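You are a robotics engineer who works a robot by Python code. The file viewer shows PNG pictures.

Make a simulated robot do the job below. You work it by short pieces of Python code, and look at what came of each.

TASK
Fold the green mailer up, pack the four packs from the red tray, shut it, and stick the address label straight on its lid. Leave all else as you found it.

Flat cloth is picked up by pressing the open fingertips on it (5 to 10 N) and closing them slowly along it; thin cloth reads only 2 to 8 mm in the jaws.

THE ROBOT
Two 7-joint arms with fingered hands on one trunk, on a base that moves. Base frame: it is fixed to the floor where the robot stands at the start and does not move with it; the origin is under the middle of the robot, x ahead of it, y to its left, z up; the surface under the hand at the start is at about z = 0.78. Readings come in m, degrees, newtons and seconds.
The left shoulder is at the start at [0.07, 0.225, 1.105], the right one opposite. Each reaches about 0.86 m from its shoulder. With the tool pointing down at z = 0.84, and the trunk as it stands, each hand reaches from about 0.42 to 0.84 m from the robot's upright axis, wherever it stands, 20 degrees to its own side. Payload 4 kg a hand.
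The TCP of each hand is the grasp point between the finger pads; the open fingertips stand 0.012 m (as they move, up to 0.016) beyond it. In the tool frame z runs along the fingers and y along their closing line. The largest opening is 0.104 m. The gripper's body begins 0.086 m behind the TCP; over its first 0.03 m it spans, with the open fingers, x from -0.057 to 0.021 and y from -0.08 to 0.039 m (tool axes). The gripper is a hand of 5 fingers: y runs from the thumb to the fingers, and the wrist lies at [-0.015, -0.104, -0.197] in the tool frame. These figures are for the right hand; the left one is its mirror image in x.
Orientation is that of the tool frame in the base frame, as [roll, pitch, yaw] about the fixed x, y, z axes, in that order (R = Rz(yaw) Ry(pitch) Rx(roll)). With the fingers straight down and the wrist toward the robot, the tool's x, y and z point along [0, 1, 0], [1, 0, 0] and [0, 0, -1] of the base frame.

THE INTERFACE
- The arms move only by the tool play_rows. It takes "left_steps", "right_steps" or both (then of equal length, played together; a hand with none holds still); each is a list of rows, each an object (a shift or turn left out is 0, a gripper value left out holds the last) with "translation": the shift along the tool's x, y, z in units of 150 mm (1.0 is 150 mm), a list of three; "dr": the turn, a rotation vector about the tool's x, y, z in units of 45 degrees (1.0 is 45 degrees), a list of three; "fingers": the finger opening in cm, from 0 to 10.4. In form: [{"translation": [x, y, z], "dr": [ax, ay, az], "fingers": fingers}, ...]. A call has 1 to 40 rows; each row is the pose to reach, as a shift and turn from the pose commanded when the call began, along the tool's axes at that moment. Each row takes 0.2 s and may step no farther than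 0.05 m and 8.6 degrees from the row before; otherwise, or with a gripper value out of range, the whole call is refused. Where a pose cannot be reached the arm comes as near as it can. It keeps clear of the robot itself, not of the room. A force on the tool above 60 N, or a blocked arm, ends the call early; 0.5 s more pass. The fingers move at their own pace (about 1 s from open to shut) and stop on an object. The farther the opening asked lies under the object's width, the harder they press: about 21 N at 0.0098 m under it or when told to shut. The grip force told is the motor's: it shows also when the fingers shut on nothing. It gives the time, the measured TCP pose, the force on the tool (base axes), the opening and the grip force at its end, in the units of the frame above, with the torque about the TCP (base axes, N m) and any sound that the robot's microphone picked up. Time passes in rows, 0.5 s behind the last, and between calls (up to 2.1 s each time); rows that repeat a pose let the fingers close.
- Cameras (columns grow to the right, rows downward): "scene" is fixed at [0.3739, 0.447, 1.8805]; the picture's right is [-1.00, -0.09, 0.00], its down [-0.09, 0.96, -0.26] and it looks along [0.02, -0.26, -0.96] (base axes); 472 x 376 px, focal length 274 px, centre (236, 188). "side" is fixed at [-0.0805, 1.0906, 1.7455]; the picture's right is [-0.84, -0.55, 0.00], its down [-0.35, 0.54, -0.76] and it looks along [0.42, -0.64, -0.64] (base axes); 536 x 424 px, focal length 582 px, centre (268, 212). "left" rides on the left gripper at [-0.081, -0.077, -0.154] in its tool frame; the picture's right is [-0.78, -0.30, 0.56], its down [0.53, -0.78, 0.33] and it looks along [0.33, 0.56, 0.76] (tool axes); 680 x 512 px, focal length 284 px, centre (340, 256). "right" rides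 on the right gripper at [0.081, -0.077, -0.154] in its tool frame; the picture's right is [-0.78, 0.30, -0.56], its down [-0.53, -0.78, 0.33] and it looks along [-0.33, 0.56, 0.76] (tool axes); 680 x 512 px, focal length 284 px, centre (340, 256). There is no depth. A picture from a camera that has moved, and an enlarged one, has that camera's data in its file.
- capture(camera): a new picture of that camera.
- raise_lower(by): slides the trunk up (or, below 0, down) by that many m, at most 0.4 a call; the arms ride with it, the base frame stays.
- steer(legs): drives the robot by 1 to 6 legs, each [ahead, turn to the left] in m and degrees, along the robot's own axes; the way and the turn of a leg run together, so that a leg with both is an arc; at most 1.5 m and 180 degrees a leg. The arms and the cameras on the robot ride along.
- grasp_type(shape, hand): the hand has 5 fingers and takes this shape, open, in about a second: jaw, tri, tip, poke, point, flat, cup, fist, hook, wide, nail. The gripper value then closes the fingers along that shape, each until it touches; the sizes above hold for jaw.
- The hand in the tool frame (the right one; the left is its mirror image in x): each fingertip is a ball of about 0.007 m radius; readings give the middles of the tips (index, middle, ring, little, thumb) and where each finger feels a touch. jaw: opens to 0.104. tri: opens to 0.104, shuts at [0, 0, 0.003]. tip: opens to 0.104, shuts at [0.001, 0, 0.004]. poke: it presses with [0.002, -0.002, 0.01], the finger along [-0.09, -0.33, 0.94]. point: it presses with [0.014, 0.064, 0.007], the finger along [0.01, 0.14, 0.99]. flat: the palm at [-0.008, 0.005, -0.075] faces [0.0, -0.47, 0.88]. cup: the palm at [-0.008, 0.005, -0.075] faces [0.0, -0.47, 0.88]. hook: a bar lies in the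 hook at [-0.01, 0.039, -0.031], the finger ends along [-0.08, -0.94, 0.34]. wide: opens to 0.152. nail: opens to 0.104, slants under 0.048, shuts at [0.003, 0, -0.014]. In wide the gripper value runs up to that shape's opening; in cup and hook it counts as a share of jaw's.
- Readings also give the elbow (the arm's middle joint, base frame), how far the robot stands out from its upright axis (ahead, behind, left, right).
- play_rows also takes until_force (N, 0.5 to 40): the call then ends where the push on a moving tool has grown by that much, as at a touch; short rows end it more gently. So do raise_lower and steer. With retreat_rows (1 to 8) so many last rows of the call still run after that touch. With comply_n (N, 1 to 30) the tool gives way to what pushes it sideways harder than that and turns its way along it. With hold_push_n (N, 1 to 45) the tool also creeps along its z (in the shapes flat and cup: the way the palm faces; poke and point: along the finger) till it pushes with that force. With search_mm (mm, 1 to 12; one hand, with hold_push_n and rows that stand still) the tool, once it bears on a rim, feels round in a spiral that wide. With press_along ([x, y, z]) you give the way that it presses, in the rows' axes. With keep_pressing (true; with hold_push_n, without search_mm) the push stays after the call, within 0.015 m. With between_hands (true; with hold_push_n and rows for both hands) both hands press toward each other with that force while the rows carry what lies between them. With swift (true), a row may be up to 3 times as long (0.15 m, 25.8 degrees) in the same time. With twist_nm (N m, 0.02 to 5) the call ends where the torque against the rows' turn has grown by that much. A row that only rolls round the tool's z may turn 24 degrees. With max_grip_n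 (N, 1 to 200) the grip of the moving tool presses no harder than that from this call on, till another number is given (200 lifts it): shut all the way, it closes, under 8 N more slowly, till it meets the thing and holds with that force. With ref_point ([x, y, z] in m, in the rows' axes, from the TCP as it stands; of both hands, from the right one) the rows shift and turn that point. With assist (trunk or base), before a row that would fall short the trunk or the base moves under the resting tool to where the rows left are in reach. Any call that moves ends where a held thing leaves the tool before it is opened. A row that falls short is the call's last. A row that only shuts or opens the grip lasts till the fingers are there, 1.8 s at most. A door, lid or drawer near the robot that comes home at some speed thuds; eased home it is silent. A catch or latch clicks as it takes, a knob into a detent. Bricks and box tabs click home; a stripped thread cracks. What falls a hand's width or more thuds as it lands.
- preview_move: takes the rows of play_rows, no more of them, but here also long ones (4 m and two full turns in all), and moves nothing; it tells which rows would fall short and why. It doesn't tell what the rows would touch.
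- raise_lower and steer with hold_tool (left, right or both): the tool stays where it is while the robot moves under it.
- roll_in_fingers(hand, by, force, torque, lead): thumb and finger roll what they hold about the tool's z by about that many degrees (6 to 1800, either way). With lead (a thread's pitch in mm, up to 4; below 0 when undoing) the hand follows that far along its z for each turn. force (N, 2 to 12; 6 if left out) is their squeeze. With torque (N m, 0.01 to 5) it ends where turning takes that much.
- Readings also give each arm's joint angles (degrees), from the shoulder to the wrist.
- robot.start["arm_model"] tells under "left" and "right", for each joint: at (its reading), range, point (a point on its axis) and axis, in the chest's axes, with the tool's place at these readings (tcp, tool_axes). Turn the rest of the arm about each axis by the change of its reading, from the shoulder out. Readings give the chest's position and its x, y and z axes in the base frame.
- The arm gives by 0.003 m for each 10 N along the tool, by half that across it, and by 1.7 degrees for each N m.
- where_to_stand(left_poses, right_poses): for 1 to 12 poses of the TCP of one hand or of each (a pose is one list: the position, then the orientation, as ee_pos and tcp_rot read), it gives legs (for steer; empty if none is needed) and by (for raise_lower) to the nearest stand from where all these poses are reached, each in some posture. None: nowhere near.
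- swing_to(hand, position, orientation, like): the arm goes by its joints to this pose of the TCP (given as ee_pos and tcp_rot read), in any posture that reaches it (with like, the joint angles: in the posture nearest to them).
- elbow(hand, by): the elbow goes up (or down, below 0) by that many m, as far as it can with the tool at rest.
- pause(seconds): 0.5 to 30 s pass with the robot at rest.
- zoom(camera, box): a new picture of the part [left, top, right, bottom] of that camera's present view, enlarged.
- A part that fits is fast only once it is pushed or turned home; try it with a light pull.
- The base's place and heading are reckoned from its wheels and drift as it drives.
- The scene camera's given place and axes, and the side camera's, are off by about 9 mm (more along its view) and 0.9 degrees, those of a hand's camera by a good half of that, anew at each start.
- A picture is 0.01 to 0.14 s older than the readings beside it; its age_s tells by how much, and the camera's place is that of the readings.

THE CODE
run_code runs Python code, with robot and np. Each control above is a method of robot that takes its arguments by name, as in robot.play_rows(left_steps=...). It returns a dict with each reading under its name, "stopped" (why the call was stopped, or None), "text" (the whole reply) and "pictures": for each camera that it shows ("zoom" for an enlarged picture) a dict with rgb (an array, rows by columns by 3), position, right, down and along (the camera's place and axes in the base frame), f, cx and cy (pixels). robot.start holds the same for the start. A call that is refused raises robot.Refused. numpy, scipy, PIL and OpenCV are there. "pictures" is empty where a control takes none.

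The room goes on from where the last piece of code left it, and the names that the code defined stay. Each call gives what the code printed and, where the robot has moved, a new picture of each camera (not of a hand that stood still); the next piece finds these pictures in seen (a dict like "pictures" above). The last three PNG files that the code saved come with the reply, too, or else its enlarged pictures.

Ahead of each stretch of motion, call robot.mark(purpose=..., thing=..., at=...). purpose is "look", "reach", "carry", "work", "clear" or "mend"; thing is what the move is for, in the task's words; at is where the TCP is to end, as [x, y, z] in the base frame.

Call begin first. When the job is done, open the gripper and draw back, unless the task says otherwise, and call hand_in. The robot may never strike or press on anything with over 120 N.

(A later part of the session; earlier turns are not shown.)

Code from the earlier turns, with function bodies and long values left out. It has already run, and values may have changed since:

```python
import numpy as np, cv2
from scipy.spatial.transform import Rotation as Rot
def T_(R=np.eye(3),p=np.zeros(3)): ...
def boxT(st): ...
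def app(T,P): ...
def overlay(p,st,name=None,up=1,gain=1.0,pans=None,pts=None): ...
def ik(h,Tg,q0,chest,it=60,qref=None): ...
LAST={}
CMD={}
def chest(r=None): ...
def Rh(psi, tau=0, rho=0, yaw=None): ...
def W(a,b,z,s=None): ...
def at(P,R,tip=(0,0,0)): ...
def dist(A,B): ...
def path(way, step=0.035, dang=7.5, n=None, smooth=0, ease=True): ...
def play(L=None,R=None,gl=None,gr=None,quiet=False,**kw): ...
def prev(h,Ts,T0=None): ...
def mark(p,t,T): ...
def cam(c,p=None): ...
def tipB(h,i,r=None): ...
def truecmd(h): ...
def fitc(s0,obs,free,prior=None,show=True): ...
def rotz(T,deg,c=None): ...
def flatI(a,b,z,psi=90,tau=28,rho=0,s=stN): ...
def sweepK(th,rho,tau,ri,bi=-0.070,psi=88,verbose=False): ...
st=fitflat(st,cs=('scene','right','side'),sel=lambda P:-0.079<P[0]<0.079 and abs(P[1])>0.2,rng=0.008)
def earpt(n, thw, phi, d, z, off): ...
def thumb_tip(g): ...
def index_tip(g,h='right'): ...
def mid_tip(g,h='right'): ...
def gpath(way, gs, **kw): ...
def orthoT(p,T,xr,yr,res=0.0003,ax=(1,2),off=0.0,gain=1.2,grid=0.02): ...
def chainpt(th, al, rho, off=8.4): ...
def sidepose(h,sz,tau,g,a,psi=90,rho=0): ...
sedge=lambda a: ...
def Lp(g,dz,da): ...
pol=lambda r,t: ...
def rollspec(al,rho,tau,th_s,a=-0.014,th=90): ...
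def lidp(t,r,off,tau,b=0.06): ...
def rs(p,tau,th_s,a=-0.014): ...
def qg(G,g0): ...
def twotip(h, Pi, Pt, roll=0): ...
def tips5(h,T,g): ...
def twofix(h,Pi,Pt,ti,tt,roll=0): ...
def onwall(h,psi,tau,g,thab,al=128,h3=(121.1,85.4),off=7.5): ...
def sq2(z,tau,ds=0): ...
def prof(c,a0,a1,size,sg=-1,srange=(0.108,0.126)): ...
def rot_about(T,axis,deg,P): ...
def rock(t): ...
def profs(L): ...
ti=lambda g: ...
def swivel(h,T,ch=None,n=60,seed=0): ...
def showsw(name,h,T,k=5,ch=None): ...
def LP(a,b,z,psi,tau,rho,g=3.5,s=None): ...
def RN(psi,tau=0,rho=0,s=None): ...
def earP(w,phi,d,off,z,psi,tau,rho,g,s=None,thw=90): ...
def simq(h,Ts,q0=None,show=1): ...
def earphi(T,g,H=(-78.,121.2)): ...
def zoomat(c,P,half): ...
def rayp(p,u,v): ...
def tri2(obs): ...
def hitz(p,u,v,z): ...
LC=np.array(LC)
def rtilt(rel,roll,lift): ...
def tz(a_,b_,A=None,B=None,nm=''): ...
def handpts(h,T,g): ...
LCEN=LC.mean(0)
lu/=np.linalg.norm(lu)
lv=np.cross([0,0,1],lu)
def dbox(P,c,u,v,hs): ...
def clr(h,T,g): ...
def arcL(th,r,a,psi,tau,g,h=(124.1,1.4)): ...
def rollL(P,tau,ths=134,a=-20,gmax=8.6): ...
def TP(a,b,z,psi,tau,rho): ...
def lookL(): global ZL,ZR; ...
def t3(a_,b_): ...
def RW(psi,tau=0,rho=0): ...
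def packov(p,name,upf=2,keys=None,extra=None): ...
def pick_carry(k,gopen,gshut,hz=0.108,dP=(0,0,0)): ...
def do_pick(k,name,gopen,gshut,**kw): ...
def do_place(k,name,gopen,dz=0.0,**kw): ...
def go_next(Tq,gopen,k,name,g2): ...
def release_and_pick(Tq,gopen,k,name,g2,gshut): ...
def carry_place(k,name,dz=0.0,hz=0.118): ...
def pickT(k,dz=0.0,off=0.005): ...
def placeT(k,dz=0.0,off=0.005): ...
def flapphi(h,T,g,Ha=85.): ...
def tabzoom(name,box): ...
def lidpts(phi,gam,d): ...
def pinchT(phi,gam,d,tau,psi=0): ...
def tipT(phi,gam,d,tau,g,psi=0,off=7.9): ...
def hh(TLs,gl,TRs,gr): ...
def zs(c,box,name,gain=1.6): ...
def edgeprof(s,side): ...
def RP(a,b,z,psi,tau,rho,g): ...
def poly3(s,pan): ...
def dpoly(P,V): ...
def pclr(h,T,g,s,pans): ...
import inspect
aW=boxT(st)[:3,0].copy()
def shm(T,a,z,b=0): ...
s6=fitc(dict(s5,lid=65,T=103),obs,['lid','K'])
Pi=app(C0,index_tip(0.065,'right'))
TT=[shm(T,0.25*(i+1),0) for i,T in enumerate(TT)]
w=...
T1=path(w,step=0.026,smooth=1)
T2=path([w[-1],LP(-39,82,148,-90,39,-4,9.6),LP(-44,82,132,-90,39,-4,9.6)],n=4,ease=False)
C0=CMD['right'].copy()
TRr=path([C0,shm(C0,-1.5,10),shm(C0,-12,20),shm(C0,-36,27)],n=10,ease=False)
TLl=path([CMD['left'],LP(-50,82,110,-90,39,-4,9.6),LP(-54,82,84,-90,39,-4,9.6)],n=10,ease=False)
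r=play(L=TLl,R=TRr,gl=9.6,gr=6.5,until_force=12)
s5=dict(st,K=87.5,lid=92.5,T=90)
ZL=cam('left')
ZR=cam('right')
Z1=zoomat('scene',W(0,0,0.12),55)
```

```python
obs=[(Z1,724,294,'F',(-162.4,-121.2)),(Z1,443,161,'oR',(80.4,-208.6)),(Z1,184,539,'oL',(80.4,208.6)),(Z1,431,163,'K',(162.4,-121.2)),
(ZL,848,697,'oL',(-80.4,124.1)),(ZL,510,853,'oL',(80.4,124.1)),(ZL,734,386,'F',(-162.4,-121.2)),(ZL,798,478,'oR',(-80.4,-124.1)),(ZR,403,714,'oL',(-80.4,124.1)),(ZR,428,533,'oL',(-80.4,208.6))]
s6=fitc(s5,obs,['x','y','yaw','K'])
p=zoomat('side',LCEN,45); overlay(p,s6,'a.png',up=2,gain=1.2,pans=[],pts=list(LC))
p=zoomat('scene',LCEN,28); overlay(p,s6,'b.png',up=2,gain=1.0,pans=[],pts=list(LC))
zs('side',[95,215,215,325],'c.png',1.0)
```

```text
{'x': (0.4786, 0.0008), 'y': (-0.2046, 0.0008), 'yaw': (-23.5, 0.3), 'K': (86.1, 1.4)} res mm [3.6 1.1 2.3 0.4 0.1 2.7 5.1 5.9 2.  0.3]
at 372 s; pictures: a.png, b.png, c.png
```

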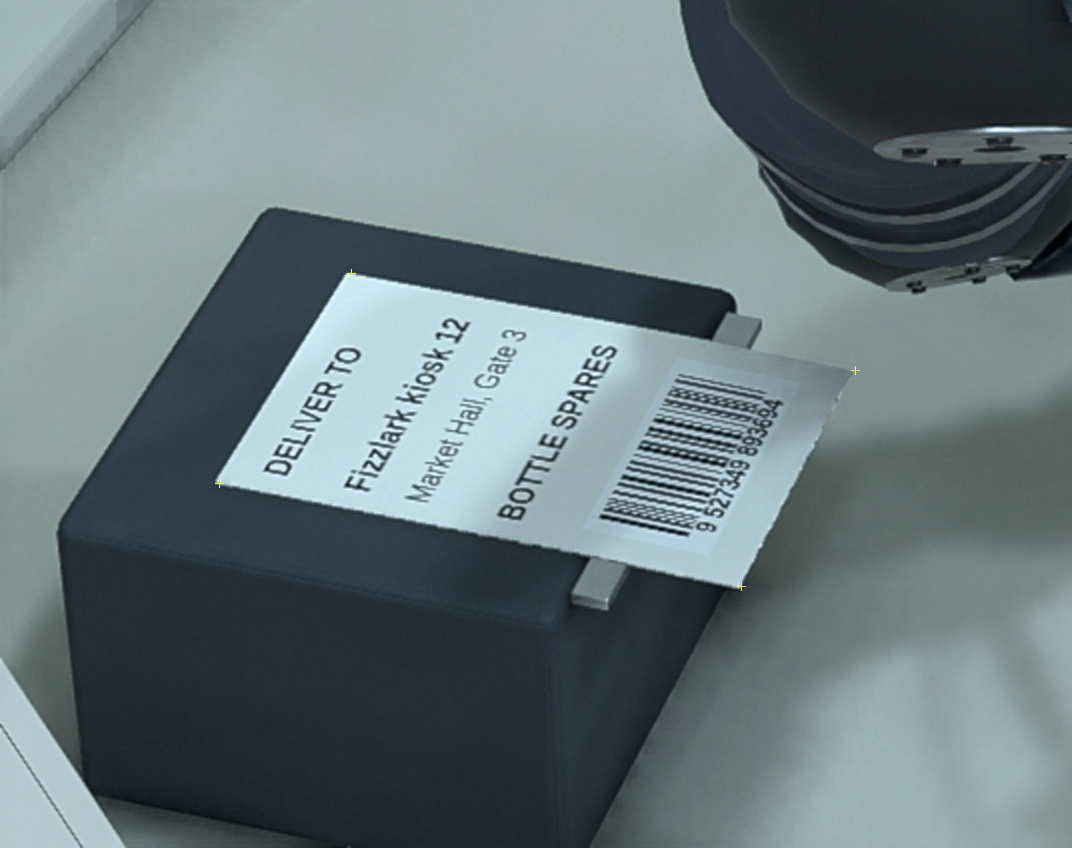

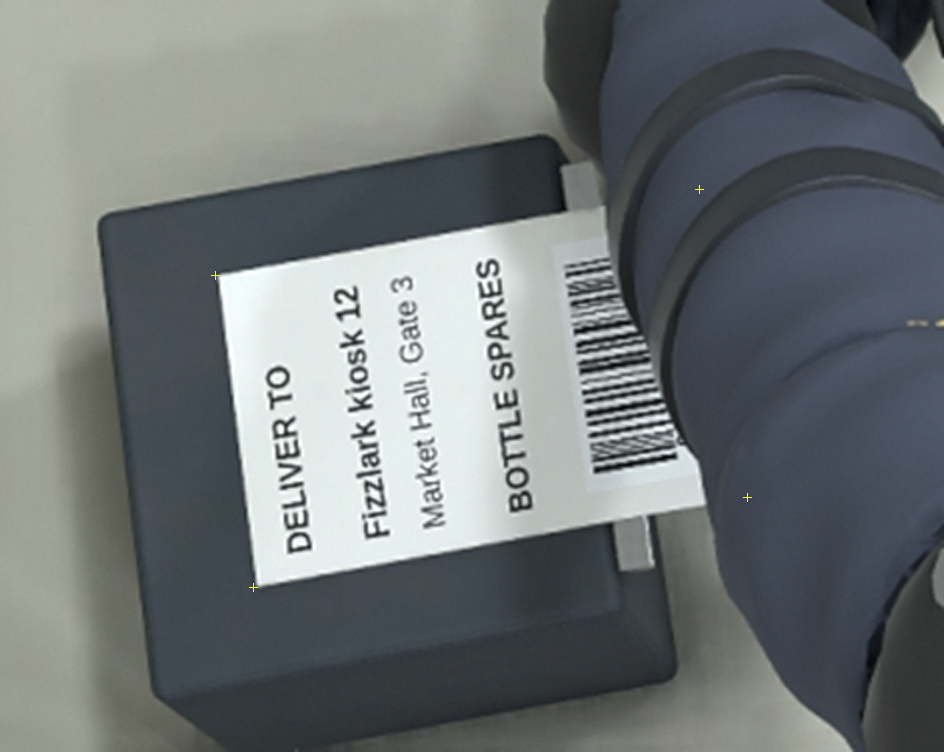

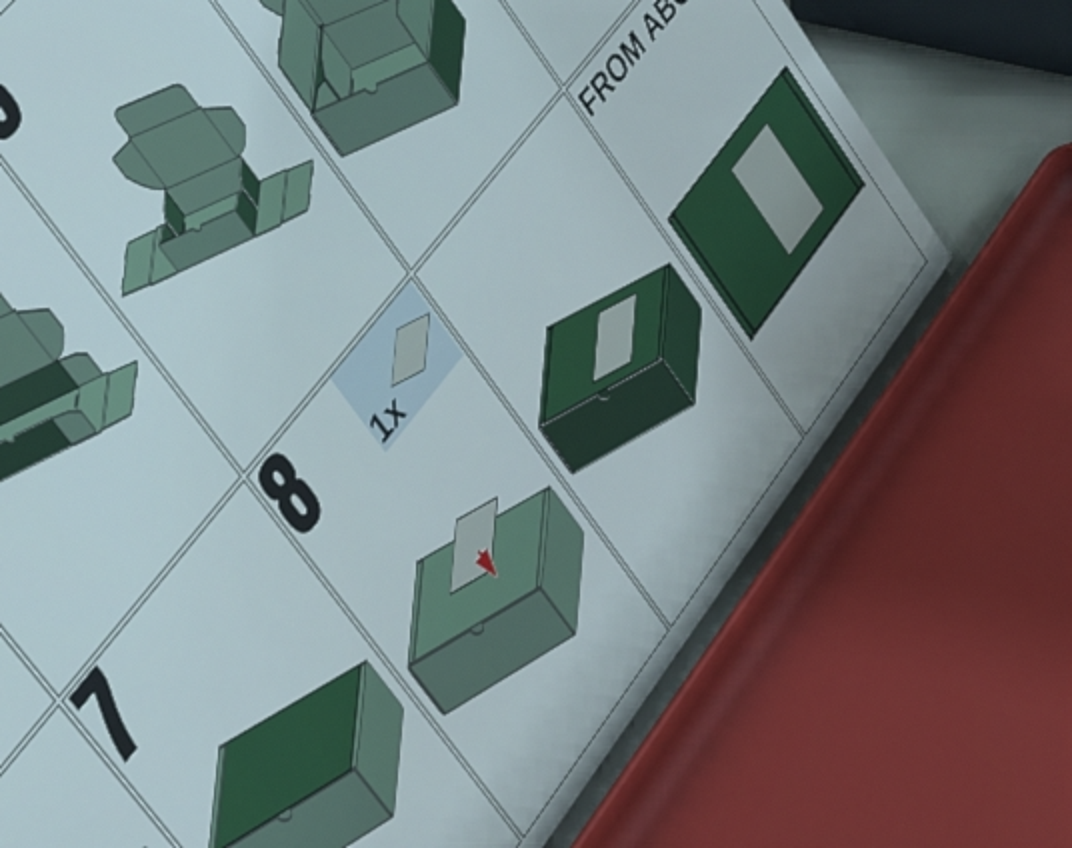

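```python
zs('side',[165,218,197,256],'c.png',1.3)
zs('scene',[168,220,196,248],'b.png',1.0)
```

```text
at 372 s; pictures: c.png, b.png
```

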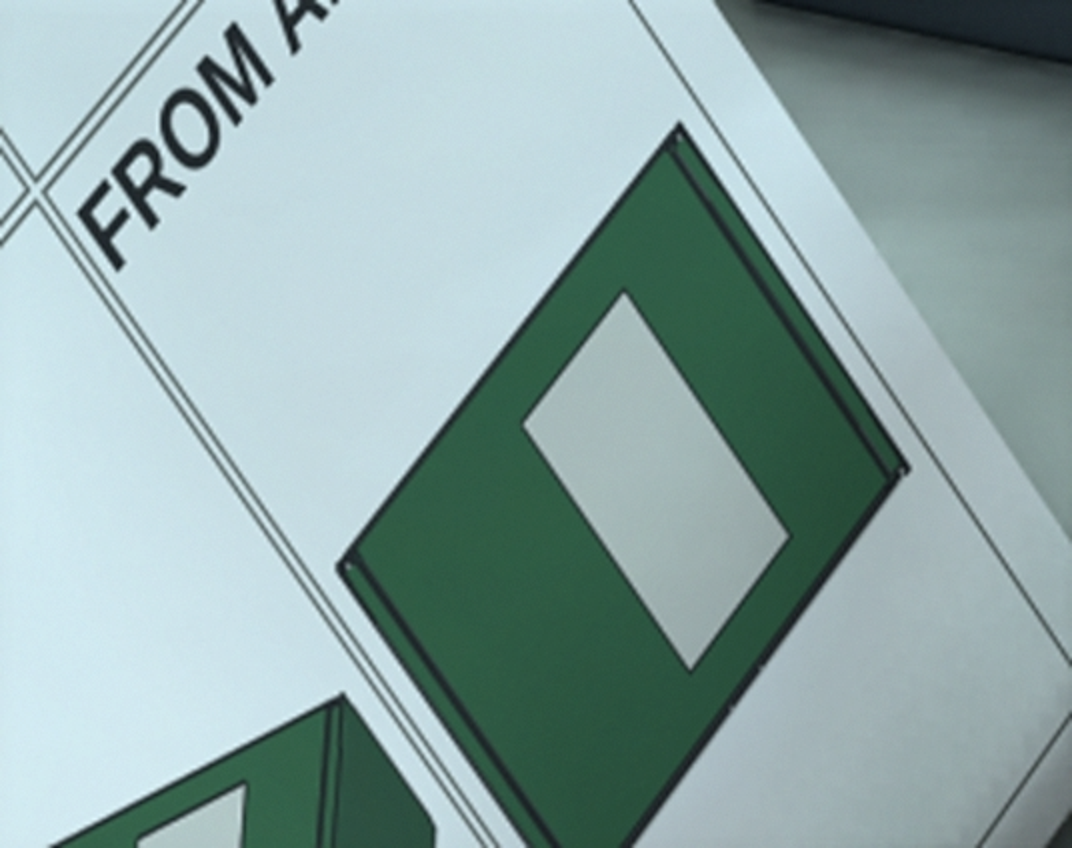

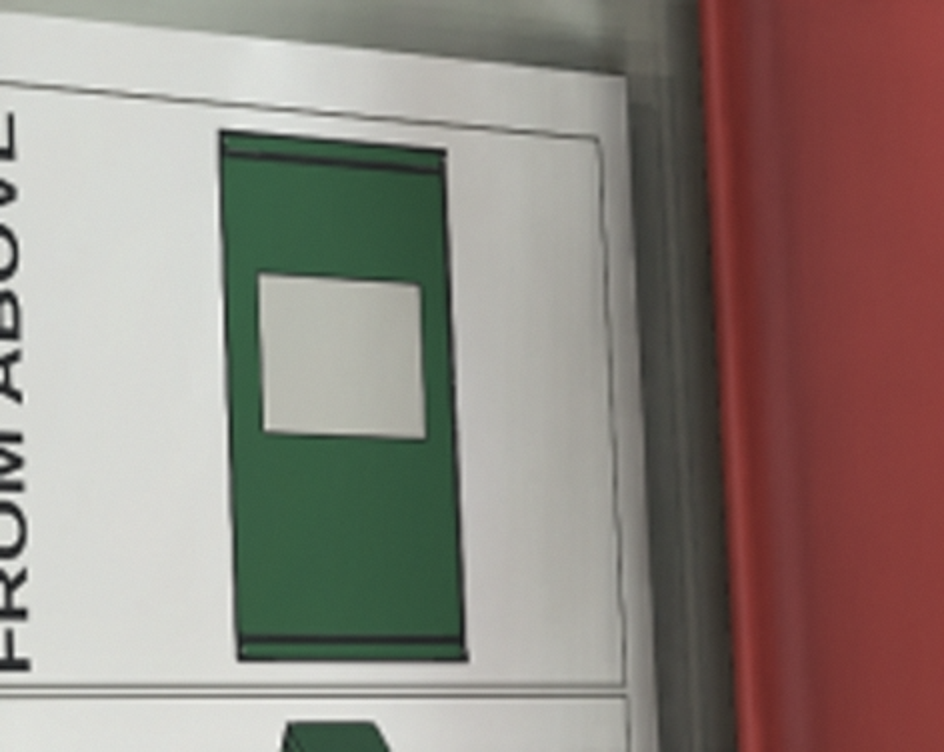

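```python
import cv2
Hm=cv2.getPerspectiveTransform(np.float32([[220,130],[445,150],[467,660],[238,659]]),np.float32([[80.7,-125.5],[-80.7,-125.5],[-80.7,125.5],[80.7,125.5]]))
q=cv2.perspectiveTransform(np.float32([[[258,273],[420,285],[426,439],[263,432]]]),Hm)[0]; print(np.round(q,1),q.mean(0))
Hm=cv2.getPerspectiveTransform(np.float32([[786,68],[864,184],[752,339],[670,217]]),np.float32([[80.7,-125.5],[-80.7,-125.5],[-80.7,125.5],[80.7,125.5]]))
q=cv2.perspectiveTransform(np.float32([[[767,125],[824,207],[789,253],[732,170]]]),Hm)[0]; print(np.round(q,1),q.mean(0))
print(np.round(LC,4),LCEN,lu,lv)
print(robot.start['arm_model']['left']['range'])
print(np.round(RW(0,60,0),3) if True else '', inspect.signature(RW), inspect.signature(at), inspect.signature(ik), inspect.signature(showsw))
print(np.round(Rh(0,60,10,yaw=0),3))
print([ (np.round(CMD['left'][:3,:3].T@(P-CMD['left'][:3,3]),3).tolist(),r) for P,r in handpts('left',CMD['left'],3)])
```

```text
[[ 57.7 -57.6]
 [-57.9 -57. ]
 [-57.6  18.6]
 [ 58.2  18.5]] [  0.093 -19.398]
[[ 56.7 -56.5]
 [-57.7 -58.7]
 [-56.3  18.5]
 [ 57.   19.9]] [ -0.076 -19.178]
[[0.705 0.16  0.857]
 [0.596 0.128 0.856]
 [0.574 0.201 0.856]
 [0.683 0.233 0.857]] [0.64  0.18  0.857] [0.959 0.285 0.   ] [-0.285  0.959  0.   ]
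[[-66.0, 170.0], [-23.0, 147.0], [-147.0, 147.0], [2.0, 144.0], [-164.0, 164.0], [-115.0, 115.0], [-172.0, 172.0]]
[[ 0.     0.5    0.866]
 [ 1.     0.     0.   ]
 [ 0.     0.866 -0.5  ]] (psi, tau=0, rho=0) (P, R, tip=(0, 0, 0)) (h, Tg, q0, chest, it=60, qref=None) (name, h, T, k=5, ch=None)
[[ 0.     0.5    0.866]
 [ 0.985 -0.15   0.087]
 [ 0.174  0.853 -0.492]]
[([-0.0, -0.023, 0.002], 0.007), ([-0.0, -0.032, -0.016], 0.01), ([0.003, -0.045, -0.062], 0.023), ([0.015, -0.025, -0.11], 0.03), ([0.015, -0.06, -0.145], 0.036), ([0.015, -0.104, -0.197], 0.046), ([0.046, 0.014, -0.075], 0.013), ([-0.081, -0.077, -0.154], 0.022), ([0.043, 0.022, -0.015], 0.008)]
at 372 s; pictures: none, as the robot has not moved
```

```python
CLb=truecmd('left'); CRb=truecmd('right'); print(dist(CLb,CMD['left']),dist(CRb,CMD['right']))
st.update(x=0.4786,y=-0.2046,yaw=-23.5,K=86.1,lid=95,T=85); SN=dict(st)
aW=boxT(st)[:3,0].copy(); bW=boxT(st)[:3,1].copy()
LC=np.array(LC); NE=(LC[1]+LC[2])/2; hl=np.degrees(np.arctan2(lu[1],lu[0])); print(NE,hl)
def TW(P,h,tau,rho=0): return T_(Rh(h,tau,rho,yaw=0),np.array(P,float))
TAU=64
G=TW(NE+lu*0.013+[0,0,0.002],hl,TAU)
def shl(T,u,z=0,v=0):
    T=T.copy(); T[:3,3]+=lu*u/1000+lv*v/1000+np.array([0,0,z/1000]); return T
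PRE=shl(G,-40,0)
w1=shm(CLb,-2,42,12)
wL=[CLb,w1,TW((0.505,-0.02,0.925),-70,48),TW((0.525,0.07,0.905),-25,57),TW((0.535,0.14,0.868),10,63),PRE]
TL,GL=gpath(wL,[9.6,9.6,7,5,4,4],step=0.03,dang=7.5,smooth=2)
wR=[CRb,TP(-135,5,150,10,42,12),TP(-70,-85,185,50,25,4),TP(30,-125,160,85,8,0)]
TRr=path(wR,n=len(TL),smooth=2); GR=list(np.linspace(6.5,3.6,len(TL)))
print(len(TL),prev('left',TL)); print(prev('right',TRr))
oL=simq('left',TL,q0=LAST['r']['left_joint angles'],show=0); oR=simq('right',TRr,q0=LAST['r']['right_joint angles'],show=0)
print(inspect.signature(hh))
for i in range(0,len(TL)):
    dmin=min(np.linalg.norm(P-Q)-r-s for P,r in handpts('left',TL[i],GL[i]) for Q,s in handpts('right',TRr[i],GR[i]))
    bx=[int(1000*min(dbox(P,W(0,0,0.043),aW,bW,(0.087,0.126,0.043))-r for P,r in handpts(h,T,g))) for h,T,g in (('left',TL[i],GL[i]),('right',TRr[i],GR[i]))]
    print(i,np.round(oL[i]).astype(int),np.round(oR[i]).astype(int),clr('left',TL[i],GL[i]),int(dmin*1000),bx)
print(clr('left',G,0.3),clr('left',G,4))
```

```text
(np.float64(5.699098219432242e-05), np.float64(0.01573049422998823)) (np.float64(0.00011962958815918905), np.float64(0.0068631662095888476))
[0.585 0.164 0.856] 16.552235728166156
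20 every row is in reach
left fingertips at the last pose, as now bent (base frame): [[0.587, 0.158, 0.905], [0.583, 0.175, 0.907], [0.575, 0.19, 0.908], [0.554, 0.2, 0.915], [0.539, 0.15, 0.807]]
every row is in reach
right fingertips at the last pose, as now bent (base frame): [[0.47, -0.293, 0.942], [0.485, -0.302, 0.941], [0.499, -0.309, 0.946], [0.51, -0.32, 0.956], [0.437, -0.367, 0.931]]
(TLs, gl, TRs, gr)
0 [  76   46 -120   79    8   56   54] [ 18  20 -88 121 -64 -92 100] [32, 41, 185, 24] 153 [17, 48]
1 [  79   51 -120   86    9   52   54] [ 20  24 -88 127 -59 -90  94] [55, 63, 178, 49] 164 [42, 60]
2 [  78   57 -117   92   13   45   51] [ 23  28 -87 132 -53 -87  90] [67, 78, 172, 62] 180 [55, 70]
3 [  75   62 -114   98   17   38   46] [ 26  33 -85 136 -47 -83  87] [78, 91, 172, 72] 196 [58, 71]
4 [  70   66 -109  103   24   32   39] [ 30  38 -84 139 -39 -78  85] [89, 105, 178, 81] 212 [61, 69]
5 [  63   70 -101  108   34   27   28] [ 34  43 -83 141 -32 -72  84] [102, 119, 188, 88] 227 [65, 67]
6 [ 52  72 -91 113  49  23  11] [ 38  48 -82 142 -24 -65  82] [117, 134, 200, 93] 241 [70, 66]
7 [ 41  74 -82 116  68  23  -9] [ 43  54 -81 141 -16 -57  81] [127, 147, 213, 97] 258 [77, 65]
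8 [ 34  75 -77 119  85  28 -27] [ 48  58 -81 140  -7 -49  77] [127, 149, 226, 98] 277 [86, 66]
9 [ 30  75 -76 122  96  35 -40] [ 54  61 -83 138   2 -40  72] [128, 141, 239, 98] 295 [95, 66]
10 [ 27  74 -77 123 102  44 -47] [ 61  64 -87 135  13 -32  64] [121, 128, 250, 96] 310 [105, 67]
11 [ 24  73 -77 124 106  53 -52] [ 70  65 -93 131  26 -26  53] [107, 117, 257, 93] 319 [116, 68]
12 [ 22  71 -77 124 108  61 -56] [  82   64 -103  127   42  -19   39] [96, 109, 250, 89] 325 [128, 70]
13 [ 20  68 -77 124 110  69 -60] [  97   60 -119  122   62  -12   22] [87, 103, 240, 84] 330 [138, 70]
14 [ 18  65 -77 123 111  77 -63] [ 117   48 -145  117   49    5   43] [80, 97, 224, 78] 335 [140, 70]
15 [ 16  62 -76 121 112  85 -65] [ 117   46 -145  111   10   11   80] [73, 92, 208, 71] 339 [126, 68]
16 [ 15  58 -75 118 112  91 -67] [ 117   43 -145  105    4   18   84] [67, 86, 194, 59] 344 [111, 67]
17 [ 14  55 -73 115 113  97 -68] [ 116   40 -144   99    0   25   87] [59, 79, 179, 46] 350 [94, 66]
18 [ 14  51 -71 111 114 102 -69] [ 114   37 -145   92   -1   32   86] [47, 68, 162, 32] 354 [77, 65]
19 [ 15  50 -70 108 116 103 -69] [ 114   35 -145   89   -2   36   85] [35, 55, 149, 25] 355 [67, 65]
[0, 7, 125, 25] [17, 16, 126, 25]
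at 372 s; pictures: scene, side
```

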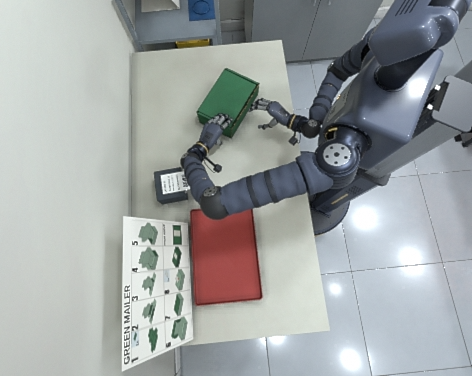

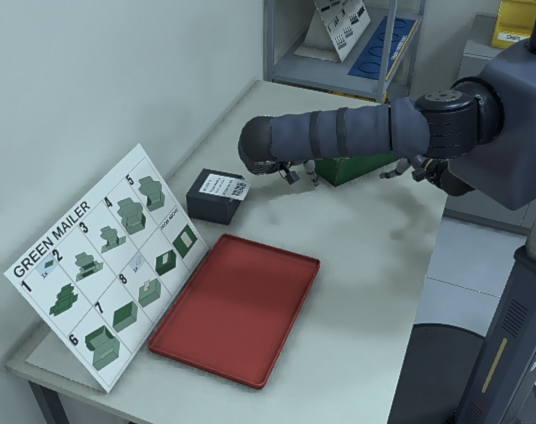

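```python
PL=TP(-44,-19.3,106,0,TAU,0)
UP=shl(G,8,85)
wC=[UP,TW((0.53,0.03,0.965),0,TAU),TP(-44,-10,165,2,TAU,0),PL]
TC=path(wC,step=0.04,dang=7.5,smooth=1)
print(len(TC))
seq=TL[1::2]+[G,UP]+TC
print(prev('left',seq))
o=simq('left',seq,q0=LAST['r']['left_joint angles'],show=0)
for x in o[9:]: print(np.round(x).astype(int))
print(np.round(ik('left',PL,o[-1],chest())[2],3))
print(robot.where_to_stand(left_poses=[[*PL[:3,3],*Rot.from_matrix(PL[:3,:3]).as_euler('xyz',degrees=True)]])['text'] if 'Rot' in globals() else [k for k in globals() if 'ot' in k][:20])
```

```text
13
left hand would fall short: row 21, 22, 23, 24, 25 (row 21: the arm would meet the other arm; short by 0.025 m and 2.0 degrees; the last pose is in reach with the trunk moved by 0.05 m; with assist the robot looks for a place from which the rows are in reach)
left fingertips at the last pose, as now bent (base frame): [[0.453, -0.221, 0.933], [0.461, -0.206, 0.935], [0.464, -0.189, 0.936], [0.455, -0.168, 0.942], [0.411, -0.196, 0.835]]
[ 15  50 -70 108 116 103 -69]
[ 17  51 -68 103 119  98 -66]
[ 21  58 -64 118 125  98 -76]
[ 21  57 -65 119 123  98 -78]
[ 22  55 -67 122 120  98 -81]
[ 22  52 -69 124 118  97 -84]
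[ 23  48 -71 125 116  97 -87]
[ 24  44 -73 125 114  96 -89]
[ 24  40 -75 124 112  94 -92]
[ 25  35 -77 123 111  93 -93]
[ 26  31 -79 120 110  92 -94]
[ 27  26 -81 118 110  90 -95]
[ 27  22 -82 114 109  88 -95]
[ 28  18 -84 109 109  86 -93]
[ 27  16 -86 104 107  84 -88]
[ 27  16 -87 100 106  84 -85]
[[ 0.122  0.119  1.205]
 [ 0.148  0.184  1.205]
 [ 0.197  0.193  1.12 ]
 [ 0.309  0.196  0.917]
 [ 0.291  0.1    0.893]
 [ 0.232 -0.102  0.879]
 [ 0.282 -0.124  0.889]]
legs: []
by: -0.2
at 372 s; pictures: scene, side
```

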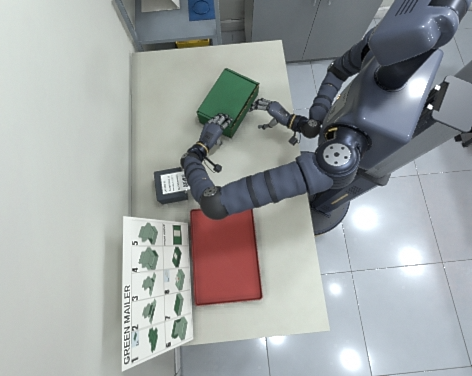

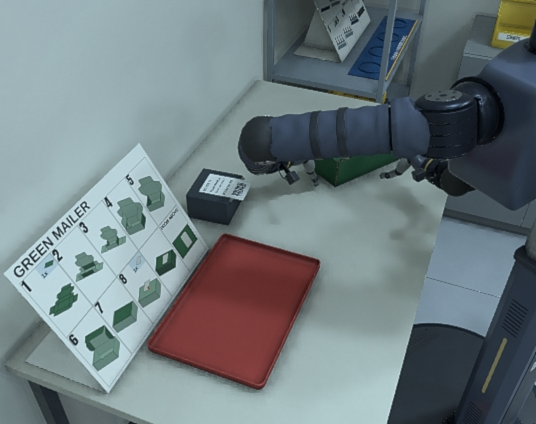

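```python
def rws(h,Ts,gs=None):
    C=CMD[h]; out=[]
    for i,T in enumerate(Ts):
        D=np.linalg.inv(C)@T
        d={'translation':(D[:3,3]/0.15).tolist(),'dr':(Rot.from_matrix(D[:3,:3]).as_rotvec(degrees=True)/45).tolist()}
        if gs is not None: d['fingers']=float(gs[i] if np.ndim(gs) else gs)
        out.append(d)
    return out
def prev2(L,R): return robot.preview_move(left_steps=rws('left',L),right_steps=rws('right',R))['text']
for psi,tau in ((85,8),(65,12),(50,12)):
    WR=TP(25,-125,160,psi,tau,0)
    wR=[CRb,TP(-135,5,150,8,42,12),TP(-70,-85,185,psi*0.55,26,4),WR]
    TRr=path(wR,n=10,smooth=1)
    PIN=TP(42,-19,96,psi,tau-8,0)
    L=TL[1::2]+[G,UP]+TC+[PL]*2; R=TRr+[WR]*(2+len(TC))+[TP(42,-19,130,psi,tau-8,0),PIN]
    print(psi,prev2(L,R)[:400])
    o=simq('right',R,q0=LAST['r']['right_joint angles'],show=0); print(np.round(o[9]),np.round(o[-1]),np.round(ik('right',PIN,o[-1],chest())[2][3],3))
    print(min(np.linalg.norm(P-Q)-r-s for P,r in handpts('left',PL,0.3) for Q,s in handpts('right',PIN,3)))
```

```text
85 every row is in reach
left fingertips at the last pose, as now bent (base frame): [[0.453, -0.221, 0.933], [0.461, -0.206, 0.935], [0.464, -0.189, 0.936], [0.455, -0.168, 0.942], [0.411, -0.196, 0.835]]
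right fingertips at the last pose, as now bent (base frame): [[0.523, -0.201, 0.872], [0.538, -0.21, 0.872], [0.552, -0.216, 0.876], [0.565, -0.225, 0.887], [0.49, -0.275, 0.873]]
[  89.   48. -103.   90.  129.  -47.  -62.] [  87.   27. -110.   79.  121.  -40.  -48.] [ 0.214 -0.468  1.185]
0.07531103737479201
65 every row is in reach
left fingertips at the last pose, as now bent (base frame): [[0.453, -0.221, 0.933], [0.461, -0.206, 0.935], [0.464, -0.189, 0.936], [0.455, -0.168, 0.942], [0.411, -0.196, 0.835]]
right fingertips at the last pose, as now bent (base frame): [[0.536, -0.208, 0.875], [0.546, -0.221, 0.875], [0.557, -0.233, 0.879], [0.565, -0.246, 0.89], [0.479, -0.266, 0.87]]
[  86.   55. -102.  102.  108.  -30.  -31.] [  87.   32. -111.   90.   93.  -27.   -8.] [ 0.193 -0.488  1.185]
0.06416326501348078
50 every row is in reach
left fingertips at the last pose, as now bent (base frame): [[0.453, -0.221, 0.933], [0.461, -0.206, 0.935], [0.464, -0.189, 0.936], [0.455, -0.168, 0.942], [0.411, -0.196, 0.835]]
right fingertips at the last pose, as now bent (base frame): [[0.543, -0.215, 0.875], [0.549, -0.231, 0.875], [0.557, -0.245, 0.879], [0.561, -0.26, 0.89], [0.473, -0.257, 0.87]]
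[ 76.  57. -89. 110.  71. -34.  10.] [ 73.  35. -92.  96.  60. -41.  23.] [ 0.17  -0.493  1.124]
0.05583334269730752
at 372 s; pictures: scene, side
```

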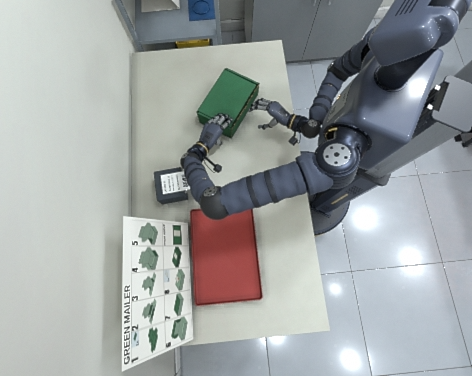

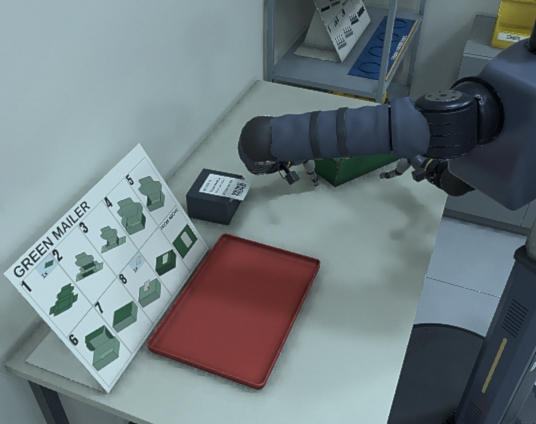

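```python
print(prev('left',TL)[:40])
mark('reach','address label',TL[-1])
r=play(L=TL,gl=GL)
ZL=cam('left'); ZR=cam('right'); Z1=zoomat('scene',W(0,0,0.09),50)
for z in (ZL,ZR,Z1): z['up']=2
overlay(Z1,st,'a.png',up=2,gain=1.2); overlay(ZL,st,'b.png',up=2,gain=1.0,pts=list(LC)); overlay(ZR,st,'c.png',up=2,gain=1.4)
```

```text
every row is in reach
left fingertips at
t=376.9 stopped=None
 l B=[-71.  362.9  78.9] F_B=[ 0.6  0.2 -0.7] gap=0.0396 gf=0.1 q=[14, 50, -69, 108, 115, 102, -69] err=1.1mm 0.4deg
 r B=[-145.7   34.    94.2] F_B=[ 0.1  0.  -0.4] gap=0.0643 gf=0.2 q=[17, 18, -89, 117, -66, -94, 104] err=1.7mm 0.1deg
  | left joints allow a turn about the tool's z of: [110.0, -180.0]
  | stops so far: 1, the hardest at 61 N
at 377 s; pictures: scene, left, side, a.png, b.png, c.png
```

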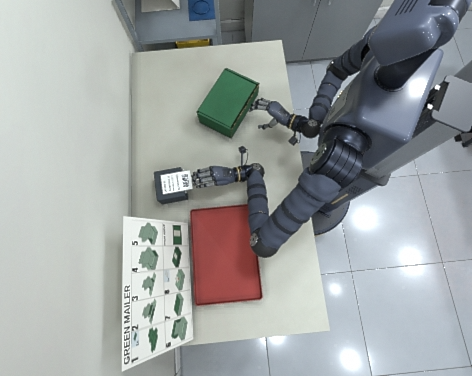

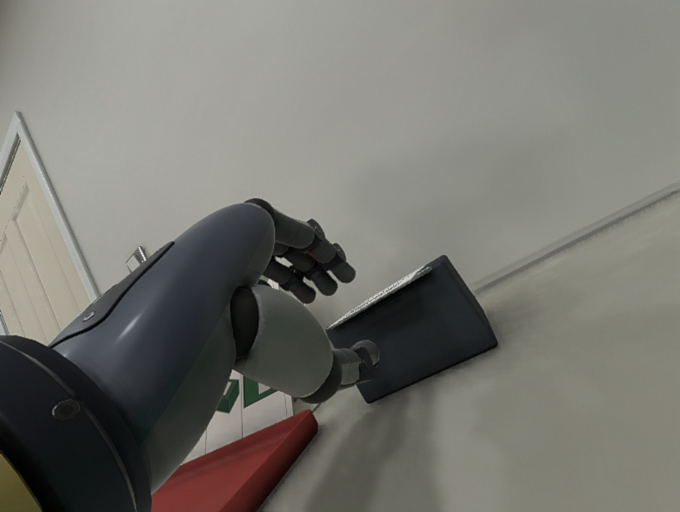

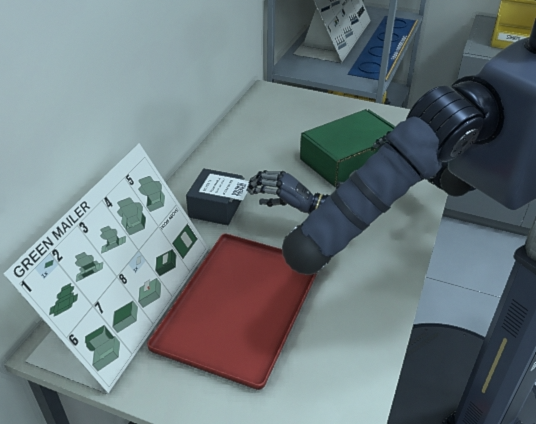

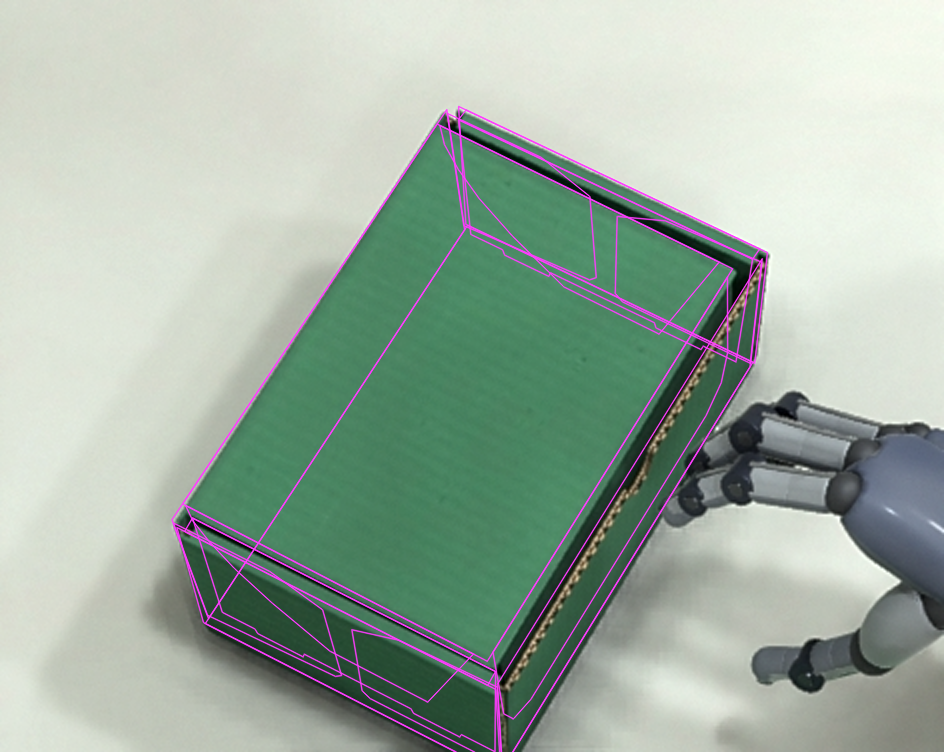

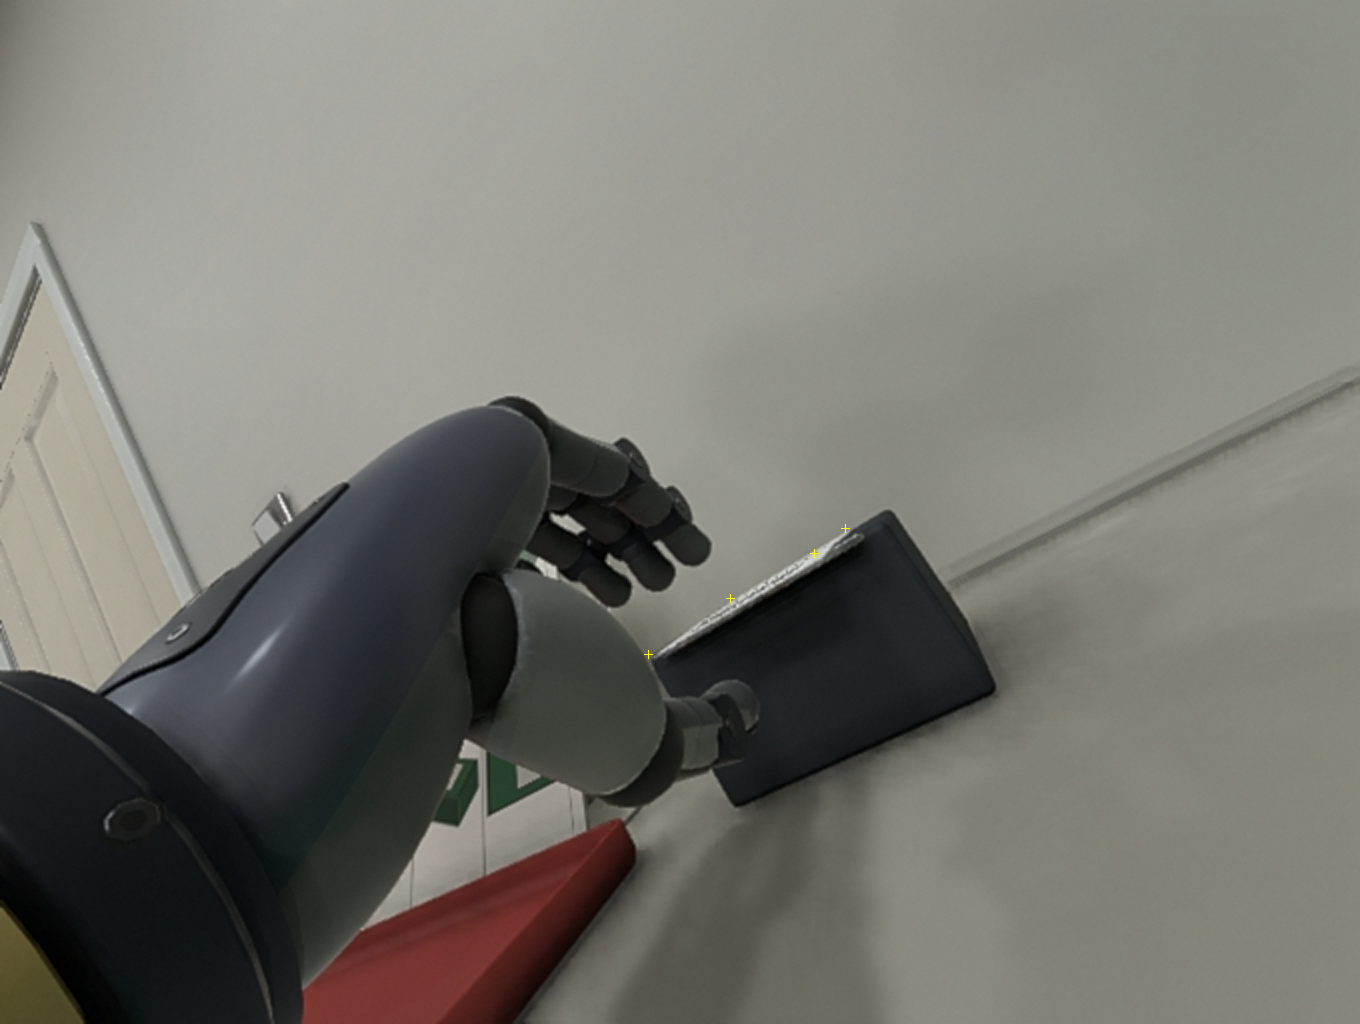

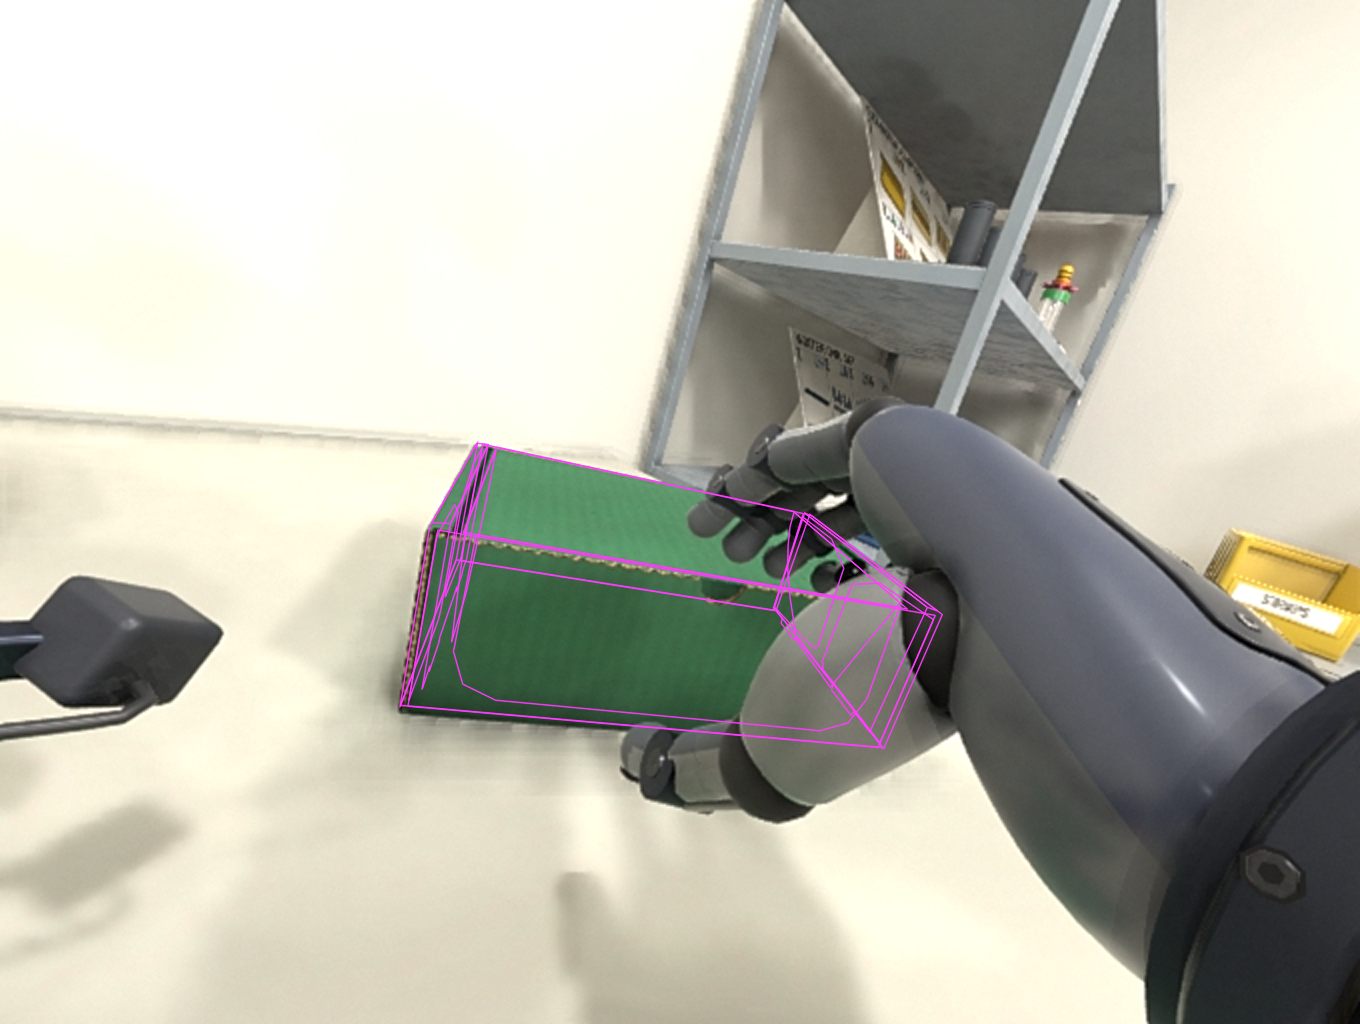

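```python
p=zoomat('left',NE+lu*0.02,75); p['up']=1; ZL2=p
overlay(p,st,'b.png',up=2,gain=1.3,pts=list(LC)+[tip for tip in []])
p=zoomat('scene',NE,30); ZS2=p; overlay(p,st,'a.png',up=2,gain=1.0,pts=list(LC)+[W(*(tipB('left',i)/1000)) for i in range(5)])
p=zoomat('side',NE,45); ZD2=p; overlay(p,st,'c.png',up=2,gain=1.2,pts=list(LC)+[W(*(tipB('left',i)/1000)) for i in range(5)])
```

```text
at 377 s; pictures: b.png, a.png, c.png
```

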